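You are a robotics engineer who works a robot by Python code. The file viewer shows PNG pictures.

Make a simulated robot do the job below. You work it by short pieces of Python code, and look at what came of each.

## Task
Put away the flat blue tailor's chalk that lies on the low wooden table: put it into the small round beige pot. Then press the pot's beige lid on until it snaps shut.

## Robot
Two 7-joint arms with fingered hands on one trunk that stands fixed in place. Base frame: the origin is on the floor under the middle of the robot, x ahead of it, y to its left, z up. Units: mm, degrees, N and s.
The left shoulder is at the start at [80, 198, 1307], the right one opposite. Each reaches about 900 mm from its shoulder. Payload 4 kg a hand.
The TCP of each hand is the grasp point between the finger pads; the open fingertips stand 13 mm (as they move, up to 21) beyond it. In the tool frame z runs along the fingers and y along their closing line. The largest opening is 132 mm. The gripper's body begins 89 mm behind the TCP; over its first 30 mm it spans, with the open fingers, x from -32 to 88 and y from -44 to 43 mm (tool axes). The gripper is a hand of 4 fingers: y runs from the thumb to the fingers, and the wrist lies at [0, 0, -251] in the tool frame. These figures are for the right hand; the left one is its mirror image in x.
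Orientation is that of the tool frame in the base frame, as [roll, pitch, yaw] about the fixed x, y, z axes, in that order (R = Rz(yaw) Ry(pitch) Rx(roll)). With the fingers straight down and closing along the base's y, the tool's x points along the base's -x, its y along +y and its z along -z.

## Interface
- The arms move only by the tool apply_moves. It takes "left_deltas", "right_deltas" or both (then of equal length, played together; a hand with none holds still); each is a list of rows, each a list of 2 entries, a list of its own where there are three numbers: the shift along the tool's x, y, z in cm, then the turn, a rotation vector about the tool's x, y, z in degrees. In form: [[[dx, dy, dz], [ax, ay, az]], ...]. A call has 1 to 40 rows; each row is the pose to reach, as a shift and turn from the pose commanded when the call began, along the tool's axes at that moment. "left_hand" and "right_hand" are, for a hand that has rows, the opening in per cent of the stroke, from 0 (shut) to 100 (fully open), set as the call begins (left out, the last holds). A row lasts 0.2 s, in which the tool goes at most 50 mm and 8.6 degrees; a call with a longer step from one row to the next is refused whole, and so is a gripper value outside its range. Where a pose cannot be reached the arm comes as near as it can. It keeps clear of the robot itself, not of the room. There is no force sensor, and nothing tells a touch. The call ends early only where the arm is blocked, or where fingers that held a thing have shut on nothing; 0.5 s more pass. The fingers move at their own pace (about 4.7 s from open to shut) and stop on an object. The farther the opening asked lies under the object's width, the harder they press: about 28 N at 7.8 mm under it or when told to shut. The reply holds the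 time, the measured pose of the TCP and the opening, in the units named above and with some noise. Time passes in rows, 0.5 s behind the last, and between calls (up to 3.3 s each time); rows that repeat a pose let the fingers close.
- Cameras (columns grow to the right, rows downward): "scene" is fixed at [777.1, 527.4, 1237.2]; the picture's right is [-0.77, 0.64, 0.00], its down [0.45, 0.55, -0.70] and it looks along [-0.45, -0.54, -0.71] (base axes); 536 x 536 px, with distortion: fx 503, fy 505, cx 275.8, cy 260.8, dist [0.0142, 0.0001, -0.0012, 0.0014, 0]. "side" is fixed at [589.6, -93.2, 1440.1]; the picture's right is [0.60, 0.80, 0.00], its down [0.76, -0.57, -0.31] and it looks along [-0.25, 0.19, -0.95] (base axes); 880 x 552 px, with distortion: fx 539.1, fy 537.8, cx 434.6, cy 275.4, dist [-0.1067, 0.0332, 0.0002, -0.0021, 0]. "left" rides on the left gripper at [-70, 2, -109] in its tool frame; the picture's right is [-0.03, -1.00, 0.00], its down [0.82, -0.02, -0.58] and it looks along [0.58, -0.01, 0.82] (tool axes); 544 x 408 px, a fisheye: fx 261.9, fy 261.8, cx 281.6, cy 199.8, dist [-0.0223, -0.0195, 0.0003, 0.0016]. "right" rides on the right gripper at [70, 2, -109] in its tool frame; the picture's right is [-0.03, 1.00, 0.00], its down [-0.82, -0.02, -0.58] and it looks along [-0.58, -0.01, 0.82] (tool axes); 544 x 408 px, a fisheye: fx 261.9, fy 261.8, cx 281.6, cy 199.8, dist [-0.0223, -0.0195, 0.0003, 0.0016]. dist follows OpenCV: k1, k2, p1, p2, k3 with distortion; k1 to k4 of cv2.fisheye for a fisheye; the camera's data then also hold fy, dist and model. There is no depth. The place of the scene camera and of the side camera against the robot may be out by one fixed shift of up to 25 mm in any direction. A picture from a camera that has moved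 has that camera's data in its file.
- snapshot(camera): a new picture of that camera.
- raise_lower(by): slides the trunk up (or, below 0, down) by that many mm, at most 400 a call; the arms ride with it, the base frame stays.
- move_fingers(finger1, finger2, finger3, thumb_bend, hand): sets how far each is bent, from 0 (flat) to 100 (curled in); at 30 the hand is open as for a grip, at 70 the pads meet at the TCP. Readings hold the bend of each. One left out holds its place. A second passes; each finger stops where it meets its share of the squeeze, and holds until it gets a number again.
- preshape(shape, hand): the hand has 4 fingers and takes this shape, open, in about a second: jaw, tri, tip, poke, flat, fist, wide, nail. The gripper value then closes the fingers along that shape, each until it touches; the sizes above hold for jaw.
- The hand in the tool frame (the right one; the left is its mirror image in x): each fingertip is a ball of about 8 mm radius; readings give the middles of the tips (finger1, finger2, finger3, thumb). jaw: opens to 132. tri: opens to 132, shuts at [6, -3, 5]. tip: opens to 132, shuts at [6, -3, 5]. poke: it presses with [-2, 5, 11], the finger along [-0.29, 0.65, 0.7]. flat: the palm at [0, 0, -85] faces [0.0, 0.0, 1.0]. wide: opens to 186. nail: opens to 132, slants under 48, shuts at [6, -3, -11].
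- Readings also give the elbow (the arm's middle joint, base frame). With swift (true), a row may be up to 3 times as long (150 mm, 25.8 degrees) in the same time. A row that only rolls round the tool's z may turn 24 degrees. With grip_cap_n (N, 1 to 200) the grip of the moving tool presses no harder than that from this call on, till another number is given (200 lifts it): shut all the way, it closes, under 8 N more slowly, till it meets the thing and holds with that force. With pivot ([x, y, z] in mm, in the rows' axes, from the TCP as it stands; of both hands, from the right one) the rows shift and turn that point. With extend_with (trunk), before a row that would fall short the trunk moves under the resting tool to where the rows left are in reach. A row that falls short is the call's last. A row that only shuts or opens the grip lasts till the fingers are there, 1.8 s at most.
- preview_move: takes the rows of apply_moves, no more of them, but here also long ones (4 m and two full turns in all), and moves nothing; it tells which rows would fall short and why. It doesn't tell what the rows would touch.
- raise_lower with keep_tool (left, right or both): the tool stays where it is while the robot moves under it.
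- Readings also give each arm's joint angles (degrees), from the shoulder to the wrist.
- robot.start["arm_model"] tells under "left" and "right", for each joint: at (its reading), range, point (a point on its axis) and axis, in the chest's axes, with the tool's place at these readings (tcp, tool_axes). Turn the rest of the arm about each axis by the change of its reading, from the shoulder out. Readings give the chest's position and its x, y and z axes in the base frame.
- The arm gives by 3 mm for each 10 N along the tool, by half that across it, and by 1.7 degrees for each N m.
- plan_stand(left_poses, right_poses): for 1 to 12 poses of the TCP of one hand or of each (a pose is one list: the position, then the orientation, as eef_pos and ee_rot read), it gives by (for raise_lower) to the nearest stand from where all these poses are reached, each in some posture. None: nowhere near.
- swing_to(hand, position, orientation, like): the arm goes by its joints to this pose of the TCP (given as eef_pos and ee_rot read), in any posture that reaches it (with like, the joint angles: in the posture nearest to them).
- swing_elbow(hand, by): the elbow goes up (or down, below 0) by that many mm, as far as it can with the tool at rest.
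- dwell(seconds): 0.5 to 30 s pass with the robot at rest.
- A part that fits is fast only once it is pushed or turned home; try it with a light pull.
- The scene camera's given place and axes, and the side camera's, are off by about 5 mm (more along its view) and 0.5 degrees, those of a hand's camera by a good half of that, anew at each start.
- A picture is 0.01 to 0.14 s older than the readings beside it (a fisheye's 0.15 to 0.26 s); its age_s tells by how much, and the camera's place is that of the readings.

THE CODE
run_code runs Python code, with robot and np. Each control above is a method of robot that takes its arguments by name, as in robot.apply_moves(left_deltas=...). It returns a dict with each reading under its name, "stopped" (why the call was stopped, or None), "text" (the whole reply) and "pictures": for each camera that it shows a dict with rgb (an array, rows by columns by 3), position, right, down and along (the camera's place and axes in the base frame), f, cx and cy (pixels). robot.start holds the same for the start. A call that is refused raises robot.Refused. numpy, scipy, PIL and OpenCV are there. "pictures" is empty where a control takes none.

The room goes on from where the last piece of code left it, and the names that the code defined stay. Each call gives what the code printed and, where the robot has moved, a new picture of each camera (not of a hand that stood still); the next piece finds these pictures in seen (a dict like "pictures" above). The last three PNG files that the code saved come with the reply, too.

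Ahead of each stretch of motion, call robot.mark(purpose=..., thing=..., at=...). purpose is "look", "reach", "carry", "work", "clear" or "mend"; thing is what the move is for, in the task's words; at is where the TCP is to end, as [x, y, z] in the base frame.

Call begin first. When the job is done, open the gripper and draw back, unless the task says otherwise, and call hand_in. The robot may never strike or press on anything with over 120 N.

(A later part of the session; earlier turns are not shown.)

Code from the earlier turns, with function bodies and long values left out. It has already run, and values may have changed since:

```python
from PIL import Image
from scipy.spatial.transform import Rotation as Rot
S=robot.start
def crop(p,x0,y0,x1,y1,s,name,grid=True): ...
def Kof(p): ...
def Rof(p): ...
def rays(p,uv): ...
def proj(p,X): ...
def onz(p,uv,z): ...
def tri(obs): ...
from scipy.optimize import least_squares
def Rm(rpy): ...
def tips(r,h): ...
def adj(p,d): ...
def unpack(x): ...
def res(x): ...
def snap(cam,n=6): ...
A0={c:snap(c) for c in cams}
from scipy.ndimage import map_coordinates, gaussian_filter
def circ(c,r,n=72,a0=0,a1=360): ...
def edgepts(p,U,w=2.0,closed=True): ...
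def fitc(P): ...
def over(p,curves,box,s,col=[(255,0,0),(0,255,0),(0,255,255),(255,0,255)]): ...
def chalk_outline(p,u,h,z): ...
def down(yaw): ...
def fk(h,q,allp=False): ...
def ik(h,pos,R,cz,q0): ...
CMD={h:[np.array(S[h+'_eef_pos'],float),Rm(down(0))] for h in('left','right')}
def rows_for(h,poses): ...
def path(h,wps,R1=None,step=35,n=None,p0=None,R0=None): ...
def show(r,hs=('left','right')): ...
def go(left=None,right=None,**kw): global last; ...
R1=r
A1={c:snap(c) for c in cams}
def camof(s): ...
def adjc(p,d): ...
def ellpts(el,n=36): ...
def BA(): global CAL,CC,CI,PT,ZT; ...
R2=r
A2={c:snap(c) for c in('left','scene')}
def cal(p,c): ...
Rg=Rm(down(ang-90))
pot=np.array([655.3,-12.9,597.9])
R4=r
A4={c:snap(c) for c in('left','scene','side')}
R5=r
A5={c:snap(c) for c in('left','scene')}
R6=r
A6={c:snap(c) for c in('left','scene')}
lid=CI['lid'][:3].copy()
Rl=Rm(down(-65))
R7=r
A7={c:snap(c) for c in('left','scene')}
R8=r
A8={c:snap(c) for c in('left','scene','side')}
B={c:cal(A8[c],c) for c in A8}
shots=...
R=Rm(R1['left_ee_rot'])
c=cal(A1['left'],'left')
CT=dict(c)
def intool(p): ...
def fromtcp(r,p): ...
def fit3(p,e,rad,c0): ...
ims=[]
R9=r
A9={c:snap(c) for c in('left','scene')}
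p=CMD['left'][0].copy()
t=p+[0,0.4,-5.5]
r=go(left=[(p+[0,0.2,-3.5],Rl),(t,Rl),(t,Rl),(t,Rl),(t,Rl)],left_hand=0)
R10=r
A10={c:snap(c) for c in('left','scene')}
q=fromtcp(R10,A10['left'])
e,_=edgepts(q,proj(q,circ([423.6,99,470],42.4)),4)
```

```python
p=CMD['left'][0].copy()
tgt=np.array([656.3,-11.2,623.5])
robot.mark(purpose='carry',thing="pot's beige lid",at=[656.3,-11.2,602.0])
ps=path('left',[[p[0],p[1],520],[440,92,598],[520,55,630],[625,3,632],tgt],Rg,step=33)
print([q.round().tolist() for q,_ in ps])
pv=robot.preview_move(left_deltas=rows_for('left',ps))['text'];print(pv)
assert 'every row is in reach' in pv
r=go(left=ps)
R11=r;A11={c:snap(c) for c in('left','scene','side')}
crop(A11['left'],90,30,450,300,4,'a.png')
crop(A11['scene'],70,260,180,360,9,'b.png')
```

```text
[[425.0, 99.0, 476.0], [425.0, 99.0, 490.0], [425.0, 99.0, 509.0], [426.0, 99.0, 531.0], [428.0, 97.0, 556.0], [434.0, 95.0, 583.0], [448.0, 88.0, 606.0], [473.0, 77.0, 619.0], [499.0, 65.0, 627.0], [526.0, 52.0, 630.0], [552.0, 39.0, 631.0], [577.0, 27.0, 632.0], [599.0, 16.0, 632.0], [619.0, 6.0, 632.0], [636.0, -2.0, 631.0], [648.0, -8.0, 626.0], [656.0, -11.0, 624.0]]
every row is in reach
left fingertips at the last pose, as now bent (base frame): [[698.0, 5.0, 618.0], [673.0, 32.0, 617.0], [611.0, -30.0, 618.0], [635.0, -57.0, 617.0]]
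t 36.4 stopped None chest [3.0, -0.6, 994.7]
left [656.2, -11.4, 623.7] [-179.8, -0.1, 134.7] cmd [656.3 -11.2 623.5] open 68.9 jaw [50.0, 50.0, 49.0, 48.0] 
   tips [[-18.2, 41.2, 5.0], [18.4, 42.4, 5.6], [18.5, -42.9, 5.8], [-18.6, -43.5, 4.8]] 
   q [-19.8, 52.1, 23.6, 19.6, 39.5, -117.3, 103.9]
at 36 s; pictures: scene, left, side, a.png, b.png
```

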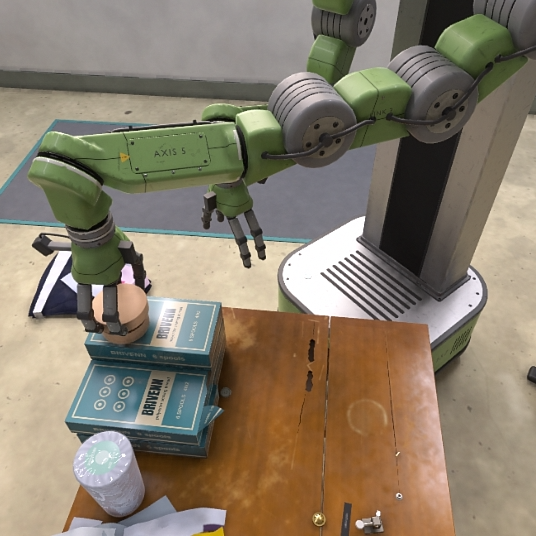

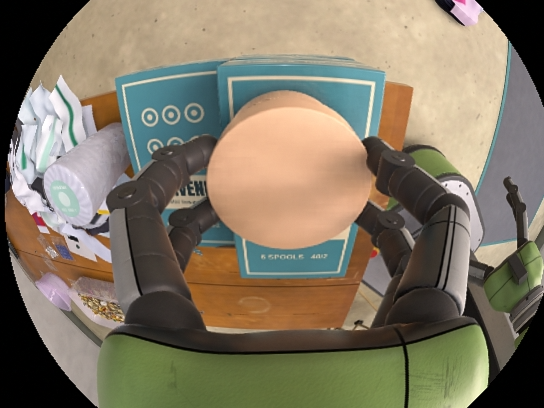

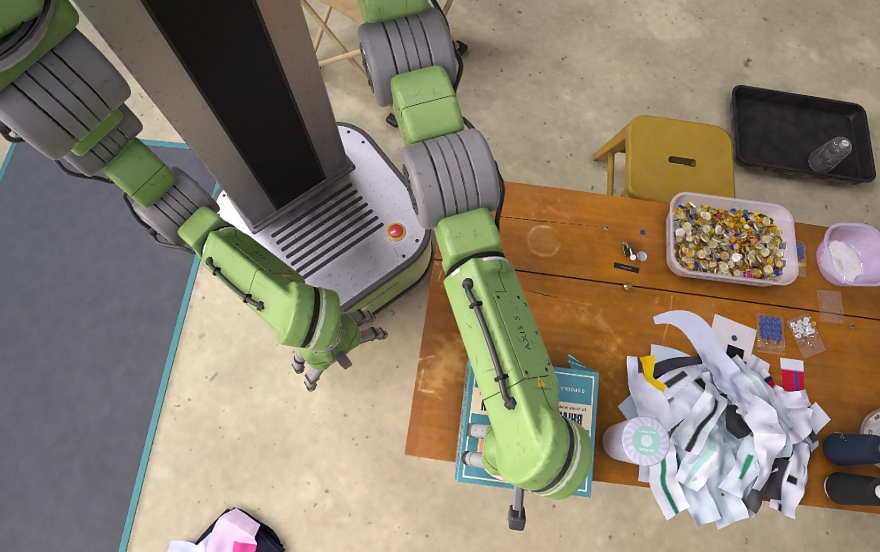

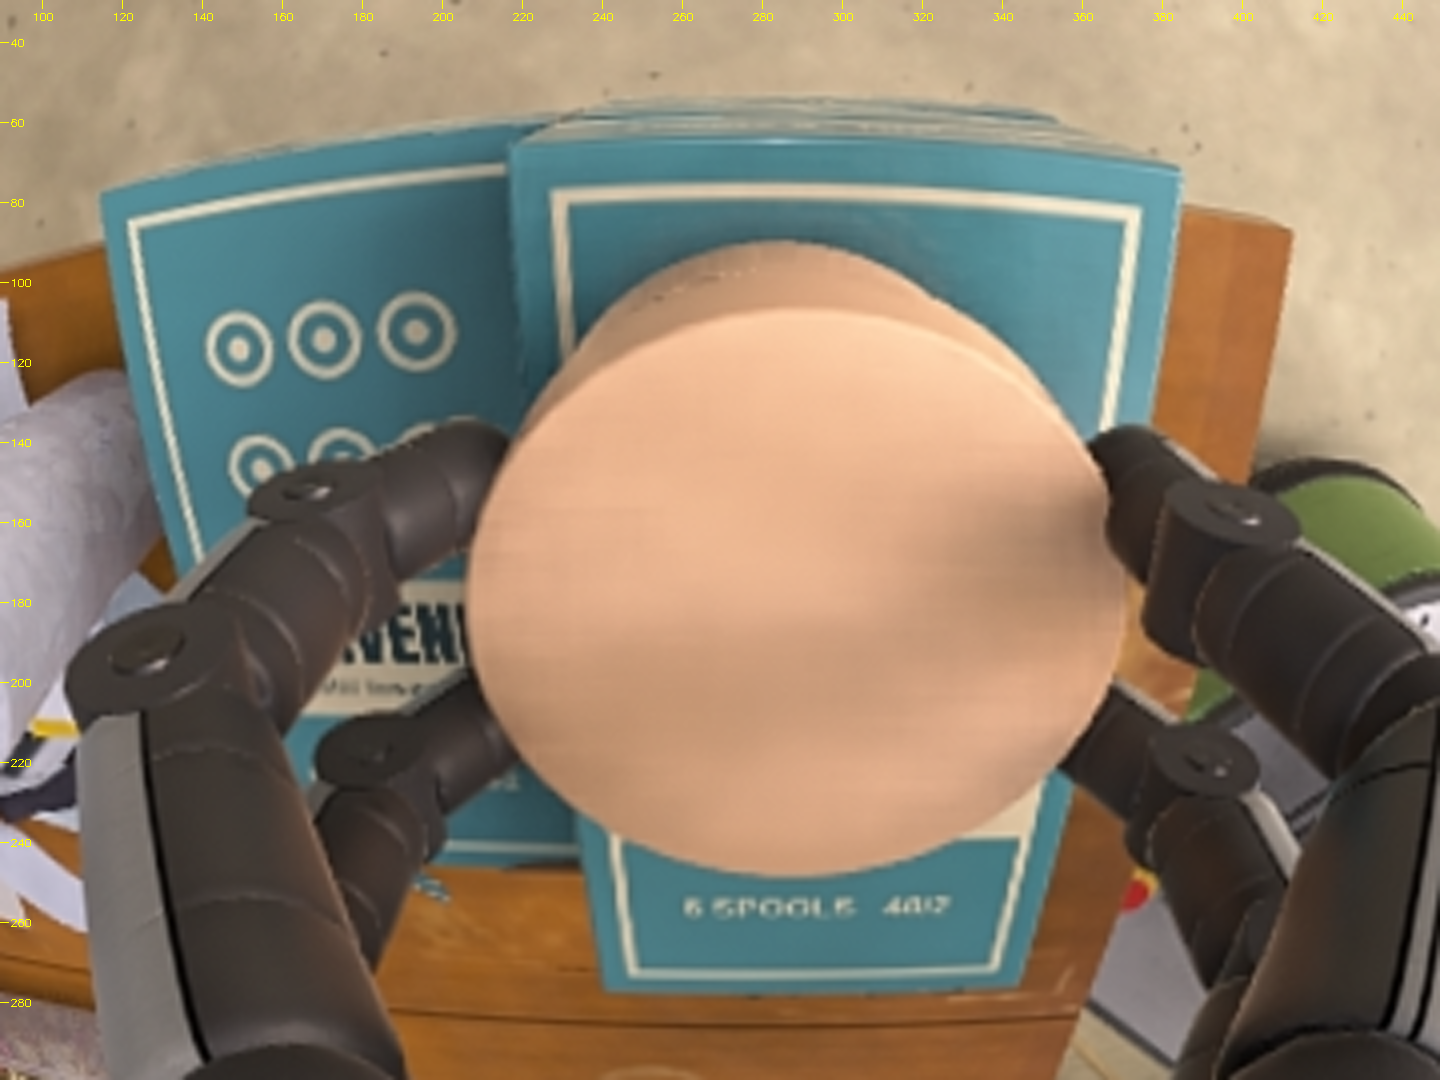

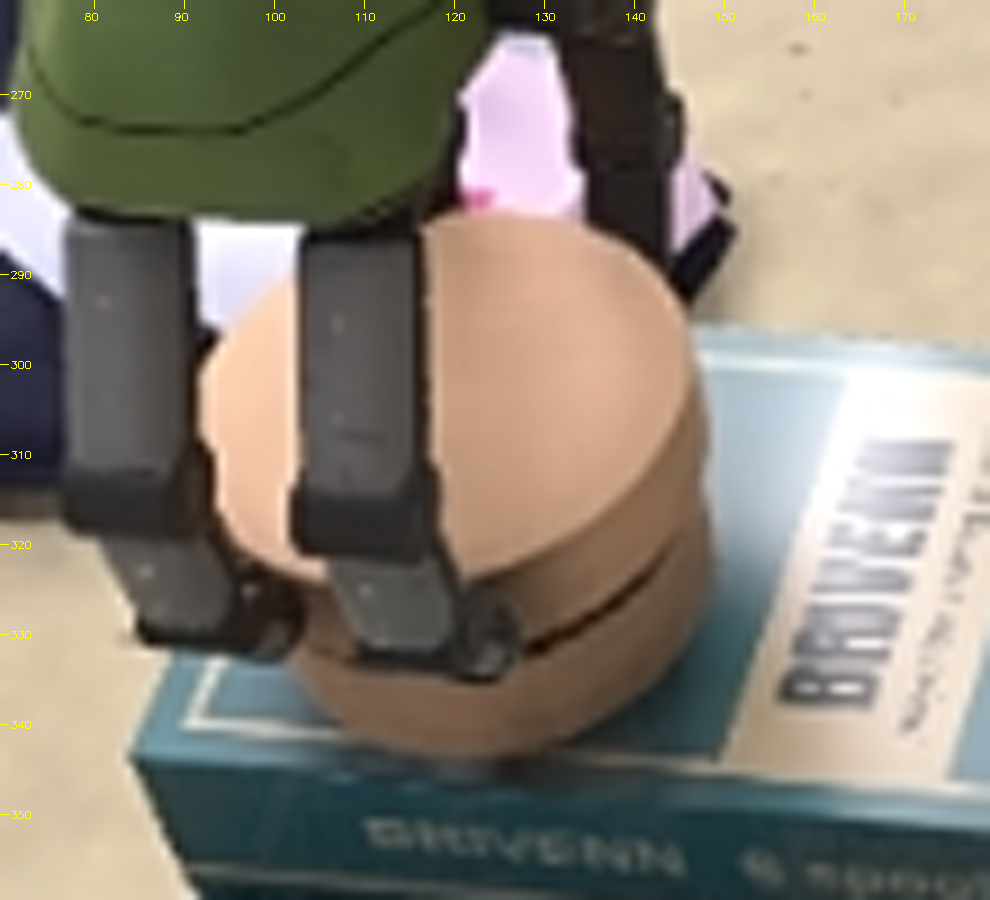

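```python
ZB=573.3
q11=fromtcp(R11,A11['left'])
cor=onz(q11,[(229,78),(372.6,83),(338,271.5),(247.3,272.8)],ZB);print(cor)
def rectc(x):
    c,s=np.cos(x[2]),np.sin(x[2]);L=np.array([[1,1],[1,-1],[-1,-1],[-1,1]])*x[3:5]
    return np.c_[L@np.array([[c,s],[-s,c]])+x[:2],np.full(4,ZB)]
d=(cor[0]+cor[1]-cor[2]-cor[3])/2
RX=np.array([*cor.mean(0)[:2],np.arctan2(d[1],d[0]),np.linalg.norm(d)/2,np.linalg.norm(cor[0]-cor[1])/2]);print(RX,rectc(RX))
def samp(im,U): return np.stack([map_coordinates(im[...,k].astype(float),[U[:,1],U[:,0]],order=1) for k in range(3)],1)
def ridge(p,RX):
    C=rectc(RX);out=[]
    for i in range(4):
        a,b=C[i],C[(i+1)%4];t=(b-a)/np.linalg.norm(b-a);n=np.array([t[1],-t[0],0]);pts=[]
        for f in np.linspace(.06,.94,40):
            s=np.arange(-5,5.01,.1);W=a+(b-a)*f+s[:,None]*n;v=samp(p['rgb'],proj(p,W))
            teal=lambda c:c[2]>c[0]+25 and c[1]>c[0]+20
            if not(teal(v[0]) and teal(v[-1])):continue
            g=v[:,0]-np.linspace(v[0,0],v[-1,0],len(s))
            if g.max()<55:continue
            w=np.clip(g-g.max()*.4,0,None);pts.append(proj(p,a+(b-a)*f+n*(w@s/w.sum()))[0])
        out.append(np.array(pts).reshape(-1,2))
    return out
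def rres(p,rd,RX):
    C=rectc(RX);r=[]
    for i in range(4):
        if len(rd[i]):
            a,b=C[i],C[(i+1)%4];n=np.cross(a-p['position'],b-p['position']);n/=np.linalg.norm(n);r+=list(rays(p,rd[i])@n*262)
    return np.array(r)
def rimpts(p,c,rad):
    # outer edge of the pot against the teal box
    out=[]
    for a in np.radians(np.arange(0,360,3)):
        n=np.array([np.cos(a),np.sin(a),0])
        if (p['position']-c-n*rad)@n>-4: continue
        s=np.arange(-3.5,3.51,.1);U=proj(p,c+(rad+s)[:,None]*n);v=samp(p['rgb'],U);g=v[:,0]-v[:,2]
        if g[0]<25 or g[-1]>-20:continue
        dr=gaussian_filter(np.gradient(v[:,0]),3);out.append(U[np.argmin(dr)])
    return np.array(out)
shots[11]=(R11,A11['left'])
ks=[4,5,6,7,11];Q={k:fromtcp(*shots[k]) for k in ks}
RD={k:ridge(Q[k],RX) for k in ks};RP={k:rimpts(Q[k],pot+[0,1,0],39.3) for k in ks[:4]}
print({k:[len(a) for a in RD[k]] for k in ks},{k:len(RP[k]) for k in RP})
def res2(x):
    r=[]
    for i,k in enumerate(ks):
        d=x[9+6*i:15+6*i];p=adj(Q[k],d);r+=list(rres(p,RD[k],x[:5])/0.4)+list(d/[1,1,1,.2,.2,.2])
        if k in RP: r+=list((np.linalg.norm(onz(p,RP[k],x[7])[:,:2]-x[5:7],axis=1)-x[8])/0.3)
    r.append((x[7]-597.9)/0.7);r.append((x[8]-39.3)/0.5)
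    return np.array(r)
o=least_squares(res2,np.r_[RX,pot,39.3,np.zeros(30)],loss='soft_l1',x_scale='jac')
RX=o.x[:5];POT=o.x[5:9];print('rect',RX,'pot',POT,o.cost);print(o.x[9:].reshape(-1,6))
QQ={k:adj(Q[k],o.x[9+6*i:15+6*i]) for i,k in enumerate(ks)}
def tcirc(x,rad=42.4,dz=0,n=72):
    R=Rot.from_rotvec(np.radians([x[3],x[4],0])).as_matrix();return (circ([0,0,dz],rad,n))@R.T+x[:3]
def fit5(p,e,rad,c0):
    def f(x):
        n=Rot.from_rotvec(np.radians([x[3],x[4],0])).apply([0,0,1]);d=rays(p,e);t=((x[:3]-p['position'])@n)/(d@n)
        return np.linalg.norm(p['position']+d*t[:,None]-x[:3],axis=1)-rad
    o=least_squares(f,np.r_[c0,0,0],loss='cauchy',f_scale=0.2);return o.x,round(np.median(abs(f(o.x))),2)
def lidfit(p,c0):
    for w in(4,2):
        e,_=edgepts(p,proj(p,circ(c0,42.4,120)),w);c0=fit3(p,e,42.4,c0)[0]
    return c0,fit5(p,e,42.4,c0)
print('on table',lidfit(fromtcp(R9,A9['left']),[423.4,98.9,469.4]),lidfit(fromtcp(R10,A10['left']),[422.5,98.4,469.7]))
L3,L5=lidfit(QQ[11],[655,-12,627.5]);print('now',L3,L5)
Image.fromarray(np.hstack([over(QQ[7],[circ(POT[:3],POT[3])],(195,55,385,260),4),over(QQ[11],[circ(L3,42.4),circ(L3-[0,0,20],42.4),circ([*POT[:2],ZB],POT[3])],(195,55,385,260),4)])).save('a.png')
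sc=cal(A11['scene'],'scene')
Image.fromarray(np.hstack([over(cal(A8['scene'],'scene'),[circ(POT[:3],POT[3]),circ([*POT[:2],ZB],POT[3])],(80,270,160,355),9),over(sc,[circ(L3,42.4),circ(L3-[0,0,20],42.4),circ([*POT[:2],ZB],POT[3])],(80,270,160,355),9)])).save('b.png')
```

```text
[[715.01 -19.59 573.3 ]
 [650.71 -84.   573.3 ]
 [521.94  43.52 573.3 ]
 [585.42 109.26 573.3 ]]
[618.27  12.3   -0.78  90.99  45.5 ] [[714.91 -19.49 573.3 ]
 [650.81 -84.09 573.3 ]
 [521.63  44.09 573.3 ]
 [585.73 108.69 573.3 ]]
{4: [40, 13, 40, 5], 5: [40, 15, 0, 10], 6: [40, 22, 0, 11], 7: [40, 16, 0, 6], 11: [40, 16, 40, 11]} {4: 32, 5: 31, 6: 33, 7: 45}
rect [616.34  12.7   -0.78  91.24  45.64] pot [656.13 -11.64 599.77  39.15] 54.85531859570683
[[ 1.56  1.    1.1  -0.29  0.14 -0.01]
 [ 1.4  -0.07 -0.18 -0.44  0.1   0.02]
 [-0.7  -0.88 -0.29  0.17 -0.36 -0.05]
 [-1.04 -0.65 -0.5   0.21 -0.41 -0.03]
 [-0.39  0.69 -0.23 -0.12  0.33  0.07]]
on table (array([423.39,  98.92, 469.38]), (array([423.23,  98.94, 468.97,   0.81,  -0.13]), np.float64(0.12))) (array([422.51,  98.39, 469.64]), (array([422.39,  98.4 , 469.4 ,   0.54,  -0.16]), np.float64(0.1)))
now [654.12 -11.81 627.7 ] (array([653.96, -11.9 , 627.54,   0.51,  -0.28]), np.float64(0.13))
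at 36 s; pictures: a.png, b.png
```

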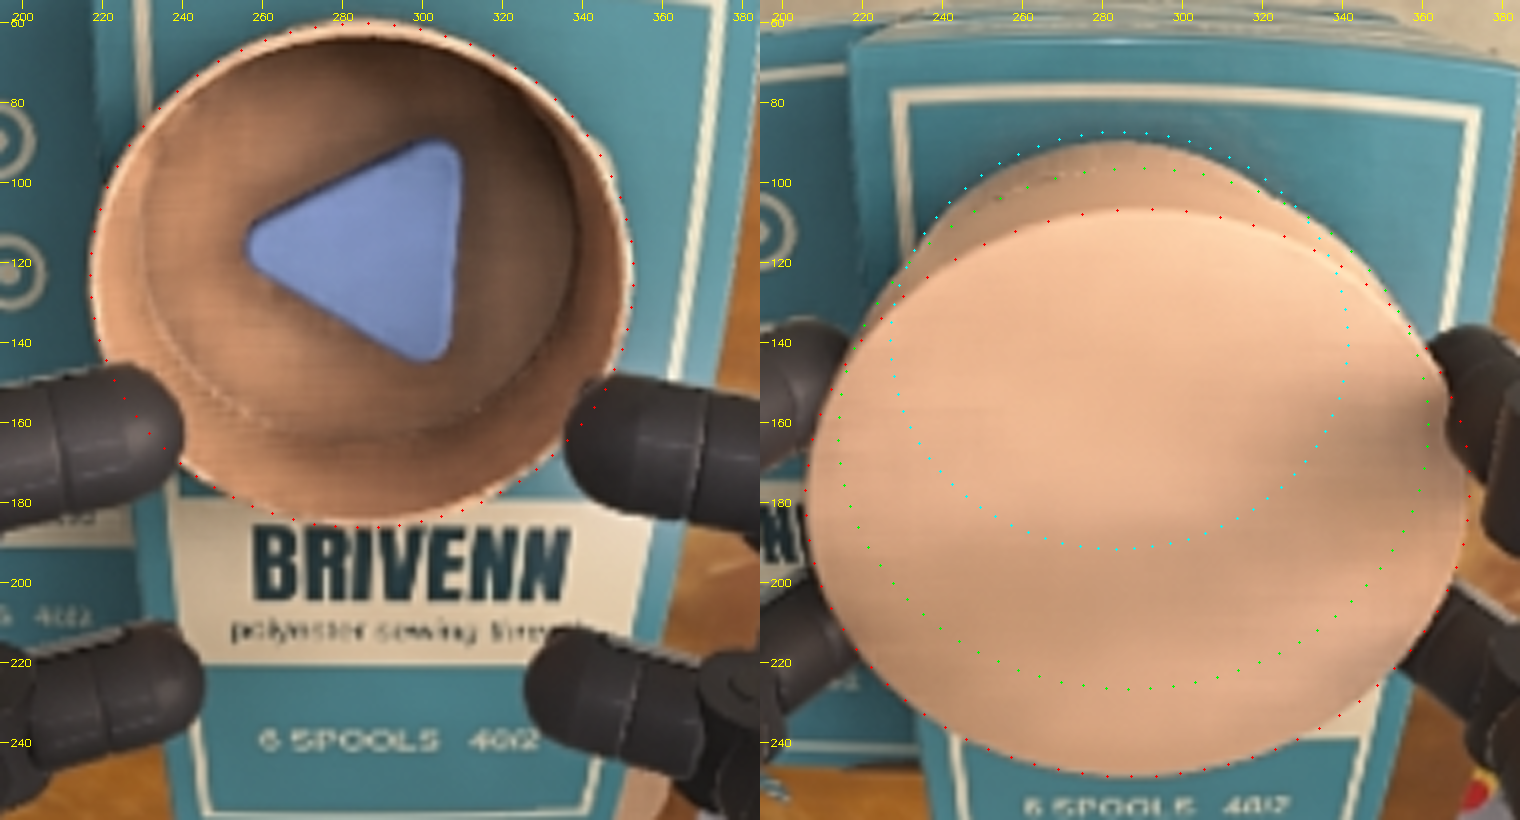

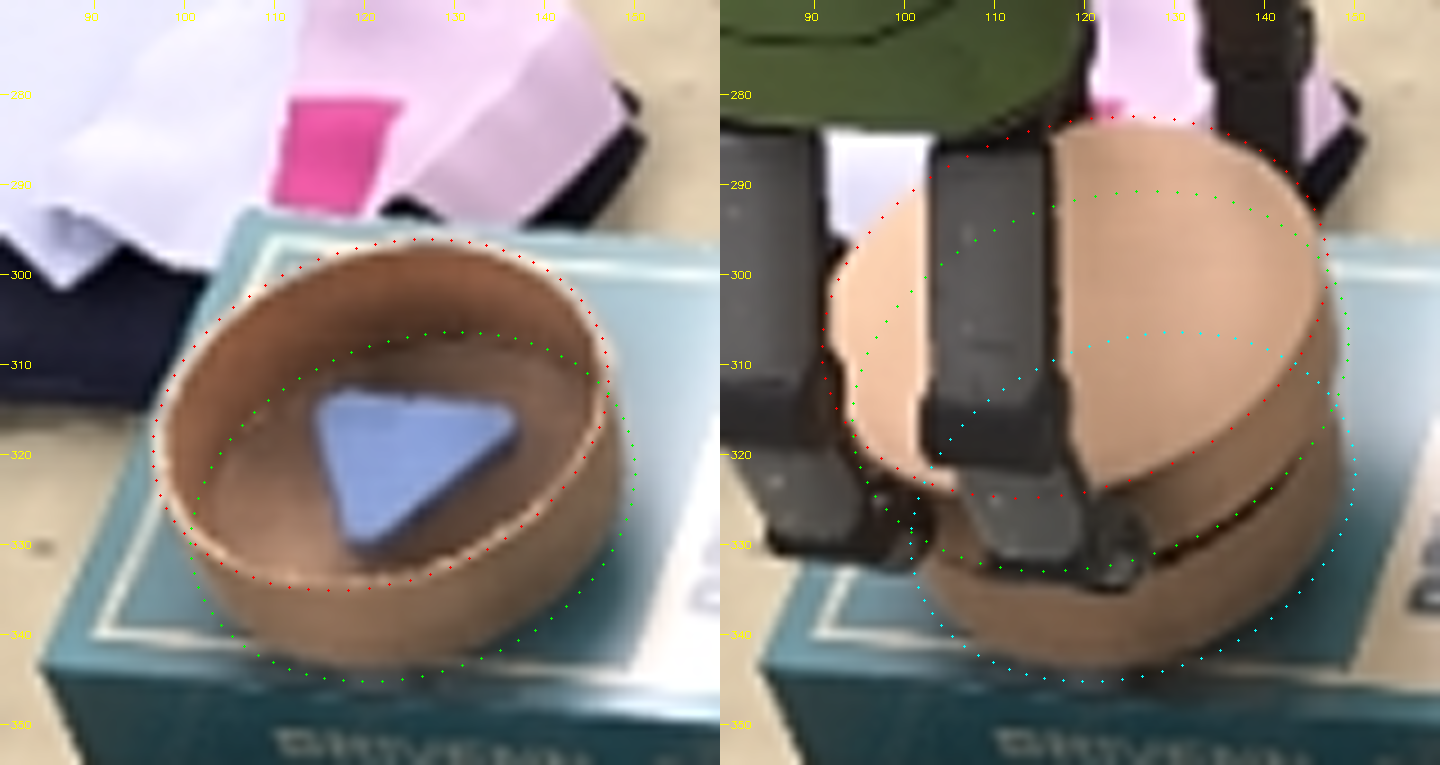

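```python
def locate(r,p,c0):
    q=fromtcp(r,p);d=np.zeros(6)
    for it in range(2):
        rd=ridge(adj(q,d),RX)
        d=least_squares(lambda d:np.r_[rres(adj(q,d),rd,RX)/0.4,d/[1.5,1.5,1.5,.25,.25,.25]],d,loss='soft_l1').x
    qq=adj(q,d);L3,L5=lidfit(qq,c0)
    print('camera corr',d,[len(a) for a in rd],'lid',L3,L5,'pot-lid',POT[:3]-L3);return qq,L3
p=CMD['left'][0].copy()
r=go(left=path('left',[p+[2.0,0.2,-5.8]],n=3))
R12=r;A12={c:snap(c) for c in('left','scene')}
qq,L3=locate(r,A12['left'],[656,-11.6,622]);sc=cal(A12['scene'],'scene')
def view(qq,sc,L3):
    cv=[circ(L3,42.4),circ(L3-[0,0,20],42.4),circ([*POT[:2],ZB],37.5)]
    Image.fromarray(np.hstack([over(qq,cv,(190,70,390,270),4),over(sc,cv,(80,275,160,355),10)])).save('a.png')
view(qq,sc,L3)
```

```text
t 37.5 stopped None chest [3.0, -0.7, 994.7]
left [657.6, -10.6, 617.7] [-179.8, 0.0, 134.7] cmd [658.3 -11.  617.7] open 68.9 jaw [50.0, 50.0, 49.0, 48.0] 
   tips [[-18.2, 41.2, 5.0], [18.4, 42.4, 5.6], [18.5, -42.9, 5.8], [-18.6, -43.5, 4.8]] 
   q [-19.8, 52.9, 21.8, 19.7, 38.6, -115.7, 103.0]
camera corr [ 0.4  -0.47  0.4  -0.21  0.05  0.02] [40, 15, 40, 11] lid [656.83 -12.26 621.89] (array([656.74, -12.41, 621.88,   0.37,  -0.66]), np.float64(0.13)) pot-lid [ -0.7    0.63 -22.13]
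at 37 s; pictures: scene, left, side, a.png
```

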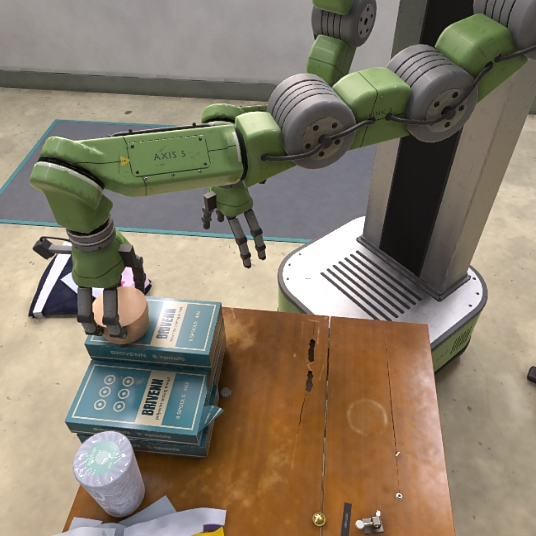

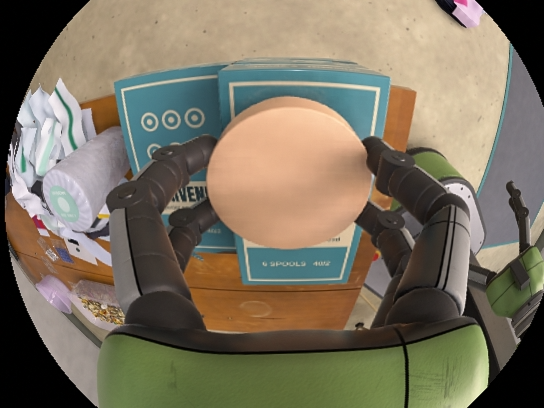

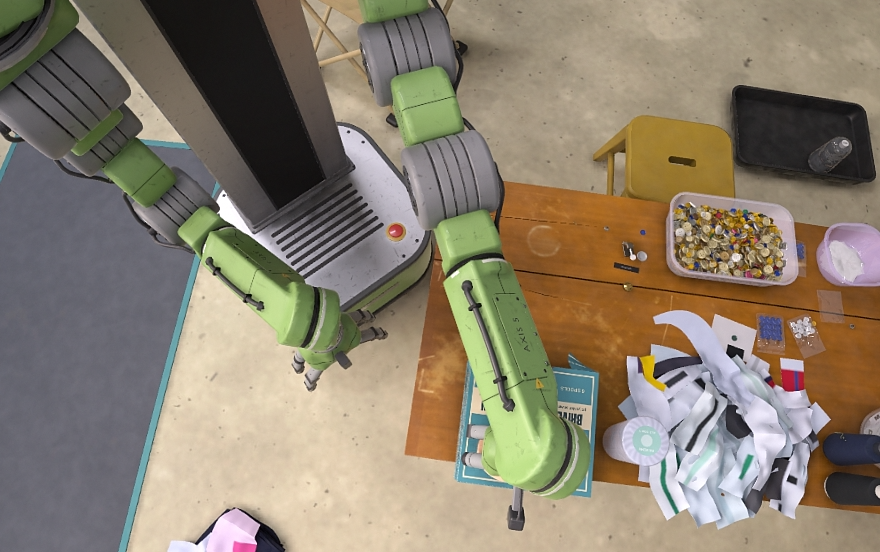

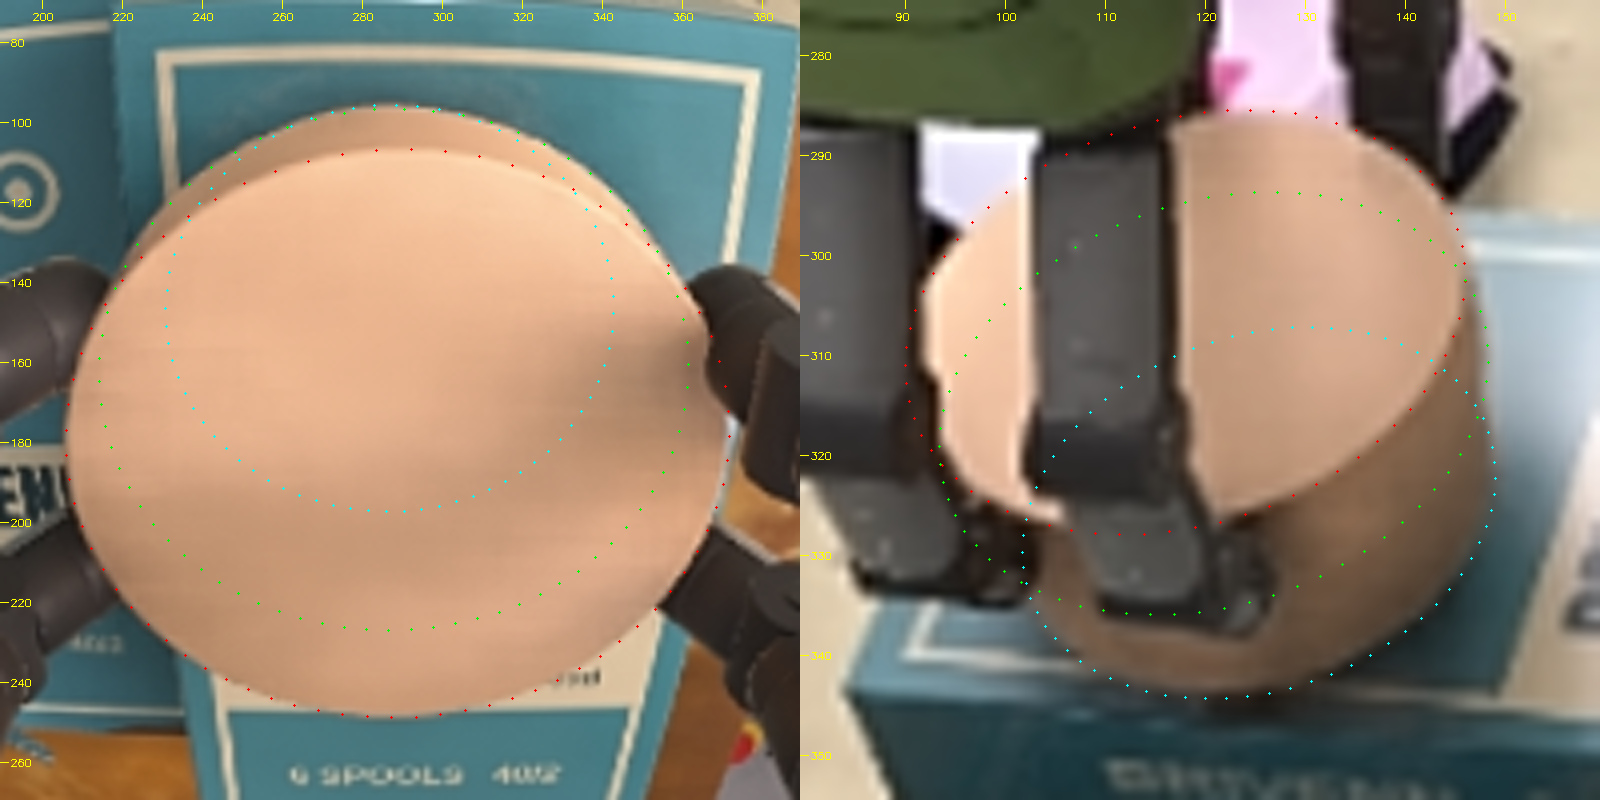

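```python
p=CMD['left'][0].copy()+[-0.55,0.5,0]
r=go(left=[(p+[0,0,-z],Rg) for z in(1,3,6,9)])
R13=r;A13={c:snap(c) for c in('left','scene')}
qq,L3=locate(r,A13['left'],[656,-11.6,r['left_eef_pos'][2]+4]);sc=cal(A13['scene'],'scene');view(qq,sc,L3)
```

```text
t 38.8 stopped None chest [3.0, -0.7, 994.7]
left [656.3, -9.9, 608.2] [-179.8, 0.0, 134.7] cmd [657.75 -10.5  608.7 ] open 68.9 jaw [50.0, 50.0, 49.0, 48.0] 
   tips [[-18.2, 41.2, 5.0], [18.4, 42.4, 5.6], [18.5, -42.9, 5.8], [-18.6, -43.5, 4.8]] 
   q [-19.8, 52.7, 20.8, 19.9, 37.9, -114.3, 102.2]
camera corr [ 1.34 -0.73  0.59 -0.18  0.04 -0.01] [40, 14, 40, 11] lid [656.53 -11.68 612.61] (array([656.4 , -11.77, 612.36,   0.52,  -0.32]), np.float64(0.15)) pot-lid [ -0.4    0.04 -12.84]
at 39 s; pictures: scene, left, side, a.png
```

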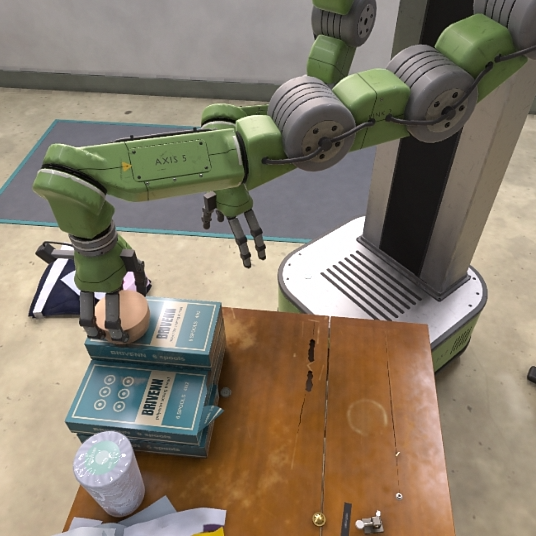

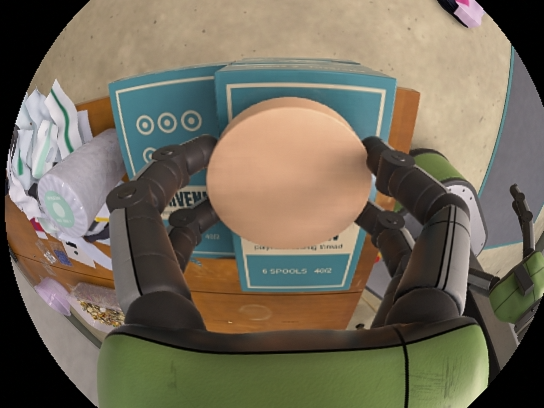

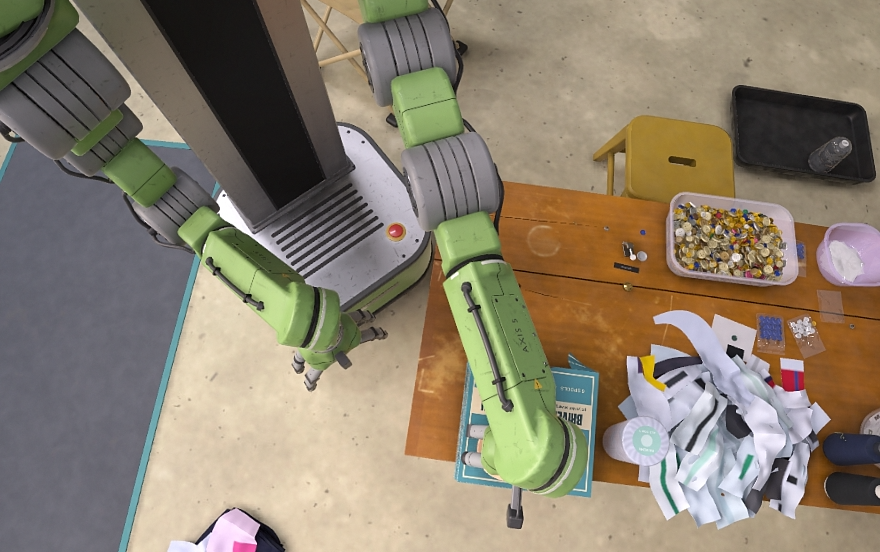

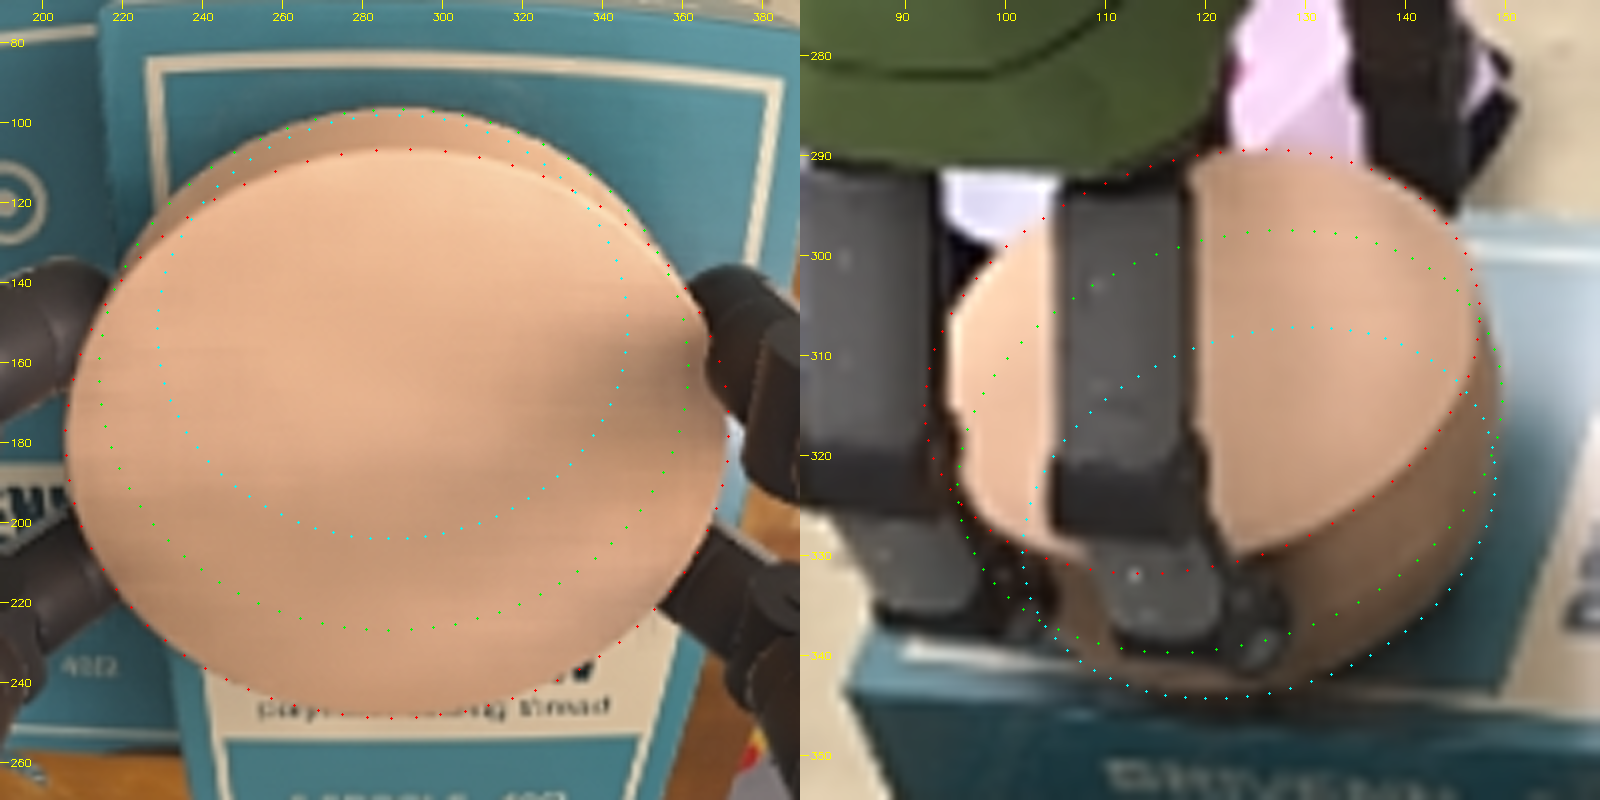

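```python
p=CMD['left'][0].copy()
robot.mark(purpose='work',thing="pot's beige lid",at=[float(p[0]),float(p[1]),597.0])
r=go(left=[(p+[0,0,-z],Rg) for z in(3,6,9,12,15)])
R14=r;A14={c:snap(c) for c in('left','scene')}
qq,L3=locate(r,A14['left'],[656,-11.6,r['left_eef_pos'][2]+4]);sc=cal(A14['scene'],'scene');view(qq,sc,L3)
```

```text
t 40.3 stopped None chest [1.0, -0.4, 994.9]
left [657.3, -10.7, 598.5] [-179.9, 0.1, 134.7] cmd [657.75 -10.5  593.7 ] open 68.8 jaw [50.0, 50.0, 49.0, 48.0] 
   tips [[-18.2, 41.2, 5.0], [18.4, 42.4, 5.6], [18.5, -42.9, 5.8], [-18.6, -43.5, 4.8]] 
   q [-19.9, 53.9, 18.2, 19.8, 36.5, -111.7, 101.0]
camera corr [ 0.54 -0.85  1.59 -0.21 -0.01 -0.02] [30, 13, 40, 10] lid [656.97 -12.76 604.48] (array([656.83, -12.68, 603.99,   0.55,  -0.06]), np.float64(0.17)) pot-lid [-0.84  1.12 -4.71]
at 40 s; pictures: scene, left, side, a.png
```

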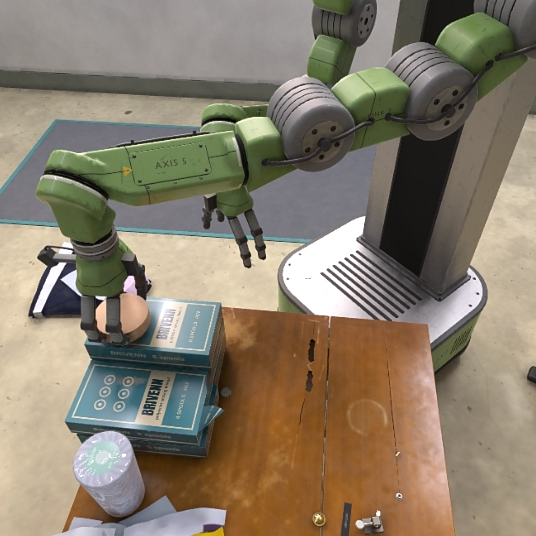

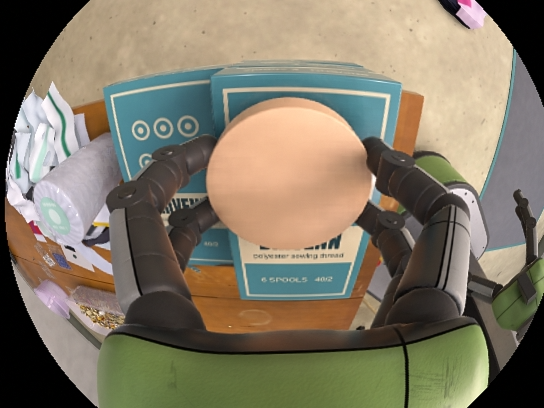

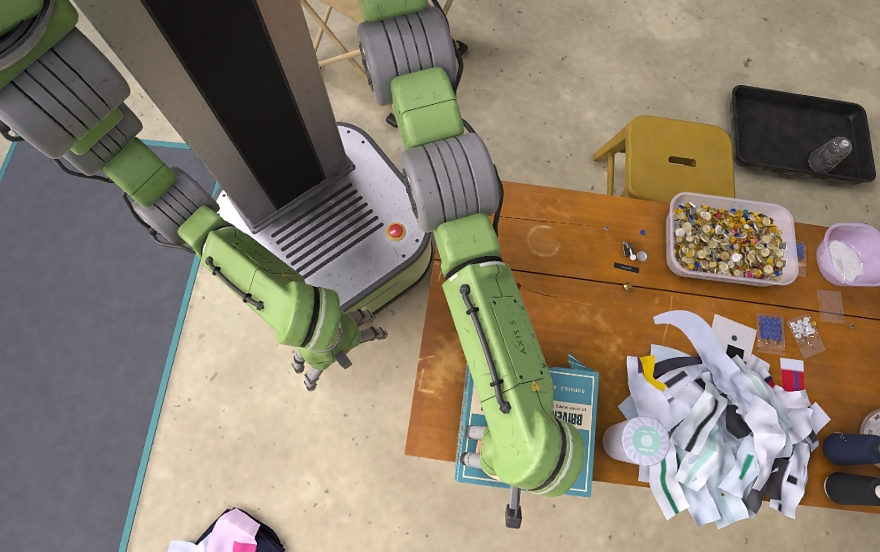

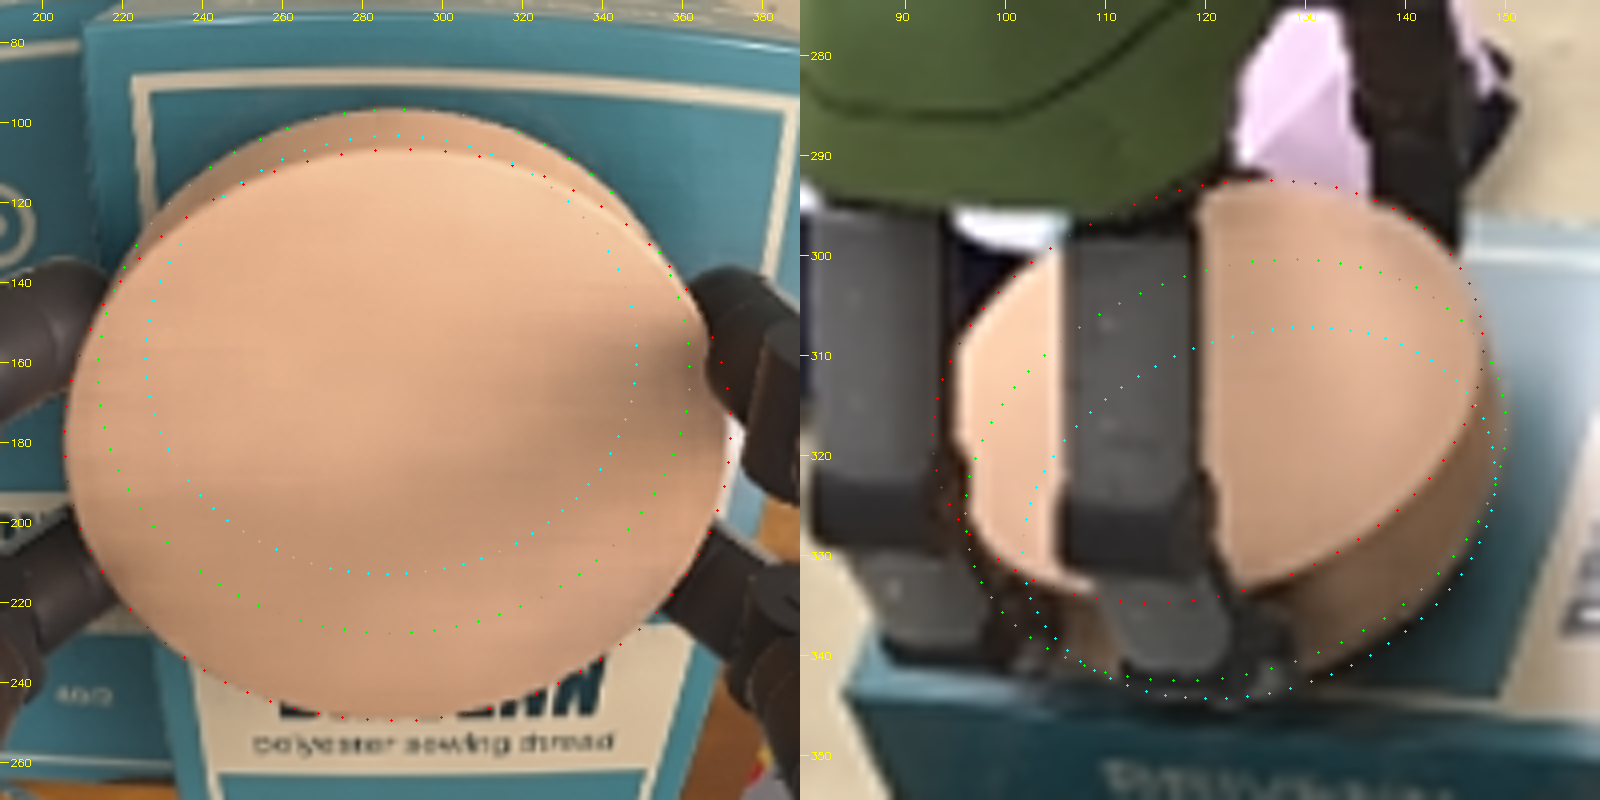

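```python
p=CMD['left'][0].copy()
r=go(left=[(p+[-0.1*z,0.07*z,-z],Rg) for z in(2,4,6.5)])
R15=r;A15={c:snap(c) for c in('left','scene')}
qq,L3=locate(r,A15['left'],[657,-12.5,r['left_eef_pos'][2]+6]);sc=cal(A15['scene'],'scene');view(qq,sc,L3)
```

```text
t 41.4 stopped None chest [1.0, 0.4, 994.4]
left [658.3, -11.2, 598.9] [179.9, 0.5, 134.7] cmd [657.1  -10.04 587.2 ] open 68.8 jaw [50.0, 50.0, 49.0, 48.0] 
   tips [[-18.2, 41.2, 5.0], [18.0, 41.6, 5.3], [17.7, -44.0, 5.2], [-19.2, -43.9, 4.9]] 
   q [-19.7, 54.3, 17.5, 19.7, 36.3, -111.0, 100.4]
camera corr [-0.23 -0.42 -0.25 -0.16  0.11 -0.12] [28, 13, 40, 10] lid [656.93 -12.87 603.82] (array([656.8 , -12.74, 603.16,   0.64,  -0.08]), np.float64(0.17)) pot-lid [-0.8   1.23 -4.05]
at 41 s; pictures: scene, side, a.png
```

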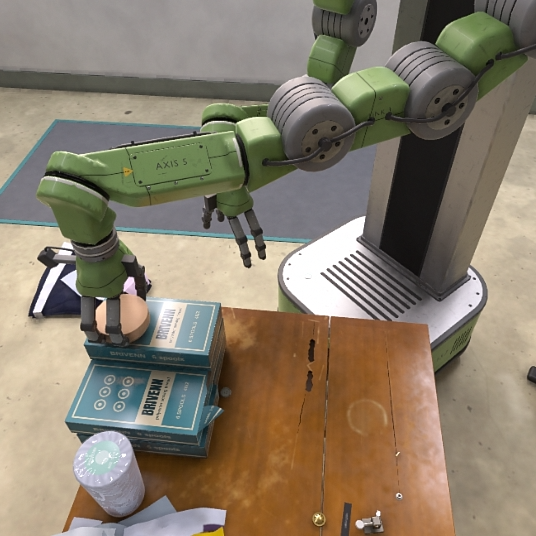

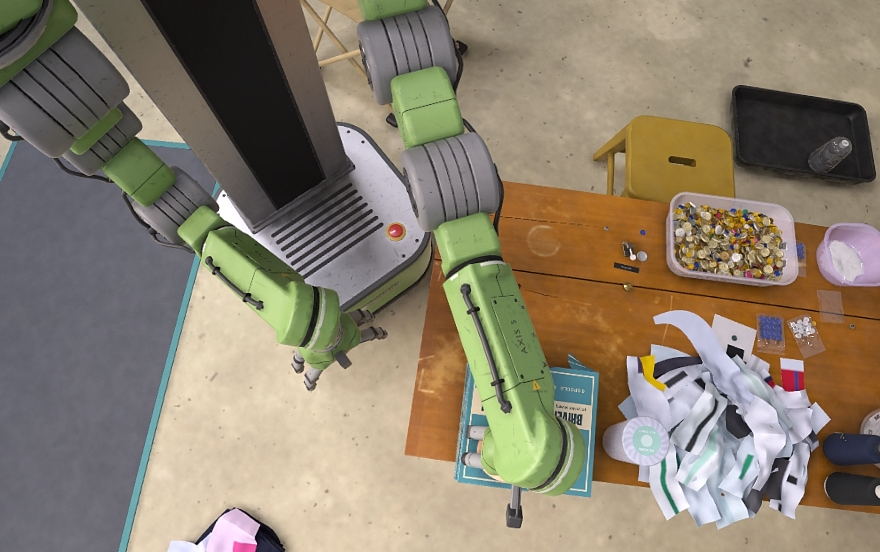

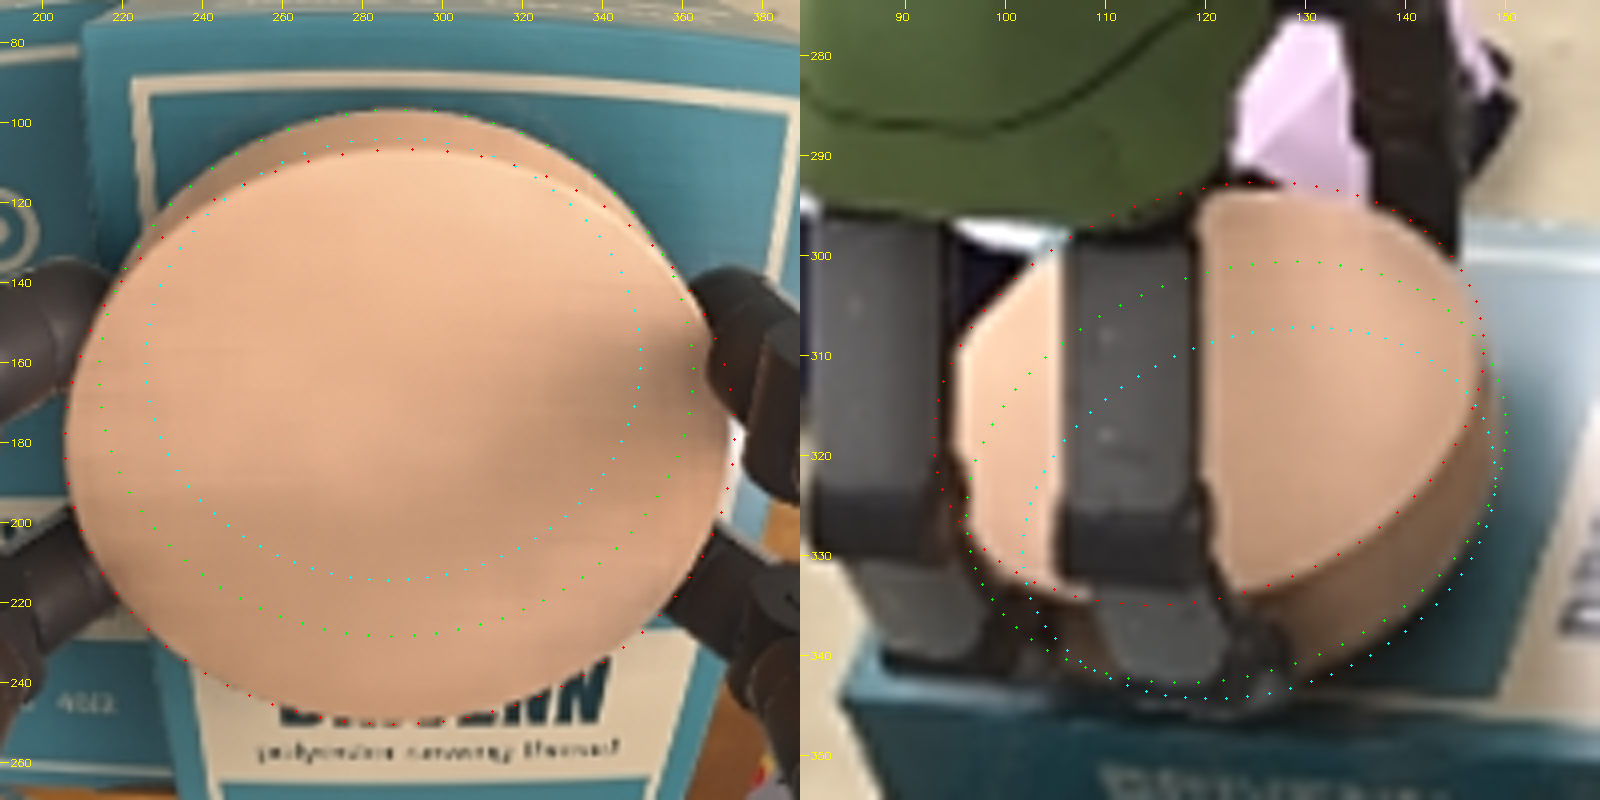

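```python
p=CMD['left'][0].copy()
r=go(left=[(p+[-0.1*z,0.05*z,-z],Rg) for z in(2.5,4.5)])
R16=r;A16={c:snap(c) for c in('left','scene')}
qq,L3=locate(r,A16['left'],[657,-12.5,r['left_eef_pos'][2]+6]);sc=cal(A16['scene'],'scene');view(qq,sc,L3)
```

```text
t 42.1 stopped None chest [0.1, 0.4, 993.2]
left [658.3, -11.1, 598.7] [-180.0, 0.7, 134.7] cmd [656.65  -9.82 582.7 ] open 68.7 jaw [50.0, 50.0, 49.0, 48.0] 
   tips [[-18.2, 41.2, 5.0], [18.0, 41.6, 5.3], [17.7, -44.0, 5.2], [-19.2, -43.9, 4.9]] 
   q [-19.6, 54.3, 17.2, 19.8, 36.2, -110.6, 100.1]
camera corr [ 0.1  -0.26 -0.22 -0.19  0.11 -0.09] [28, 13, 40, 10] lid [657.14 -12.62 603.58] (array([657.04, -12.61, 603.23,   0.48,  -0.26]), np.float64(0.14)) pot-lid [-1.01  0.99 -3.81]
at 42 s; pictures: scene, side, a.png
```

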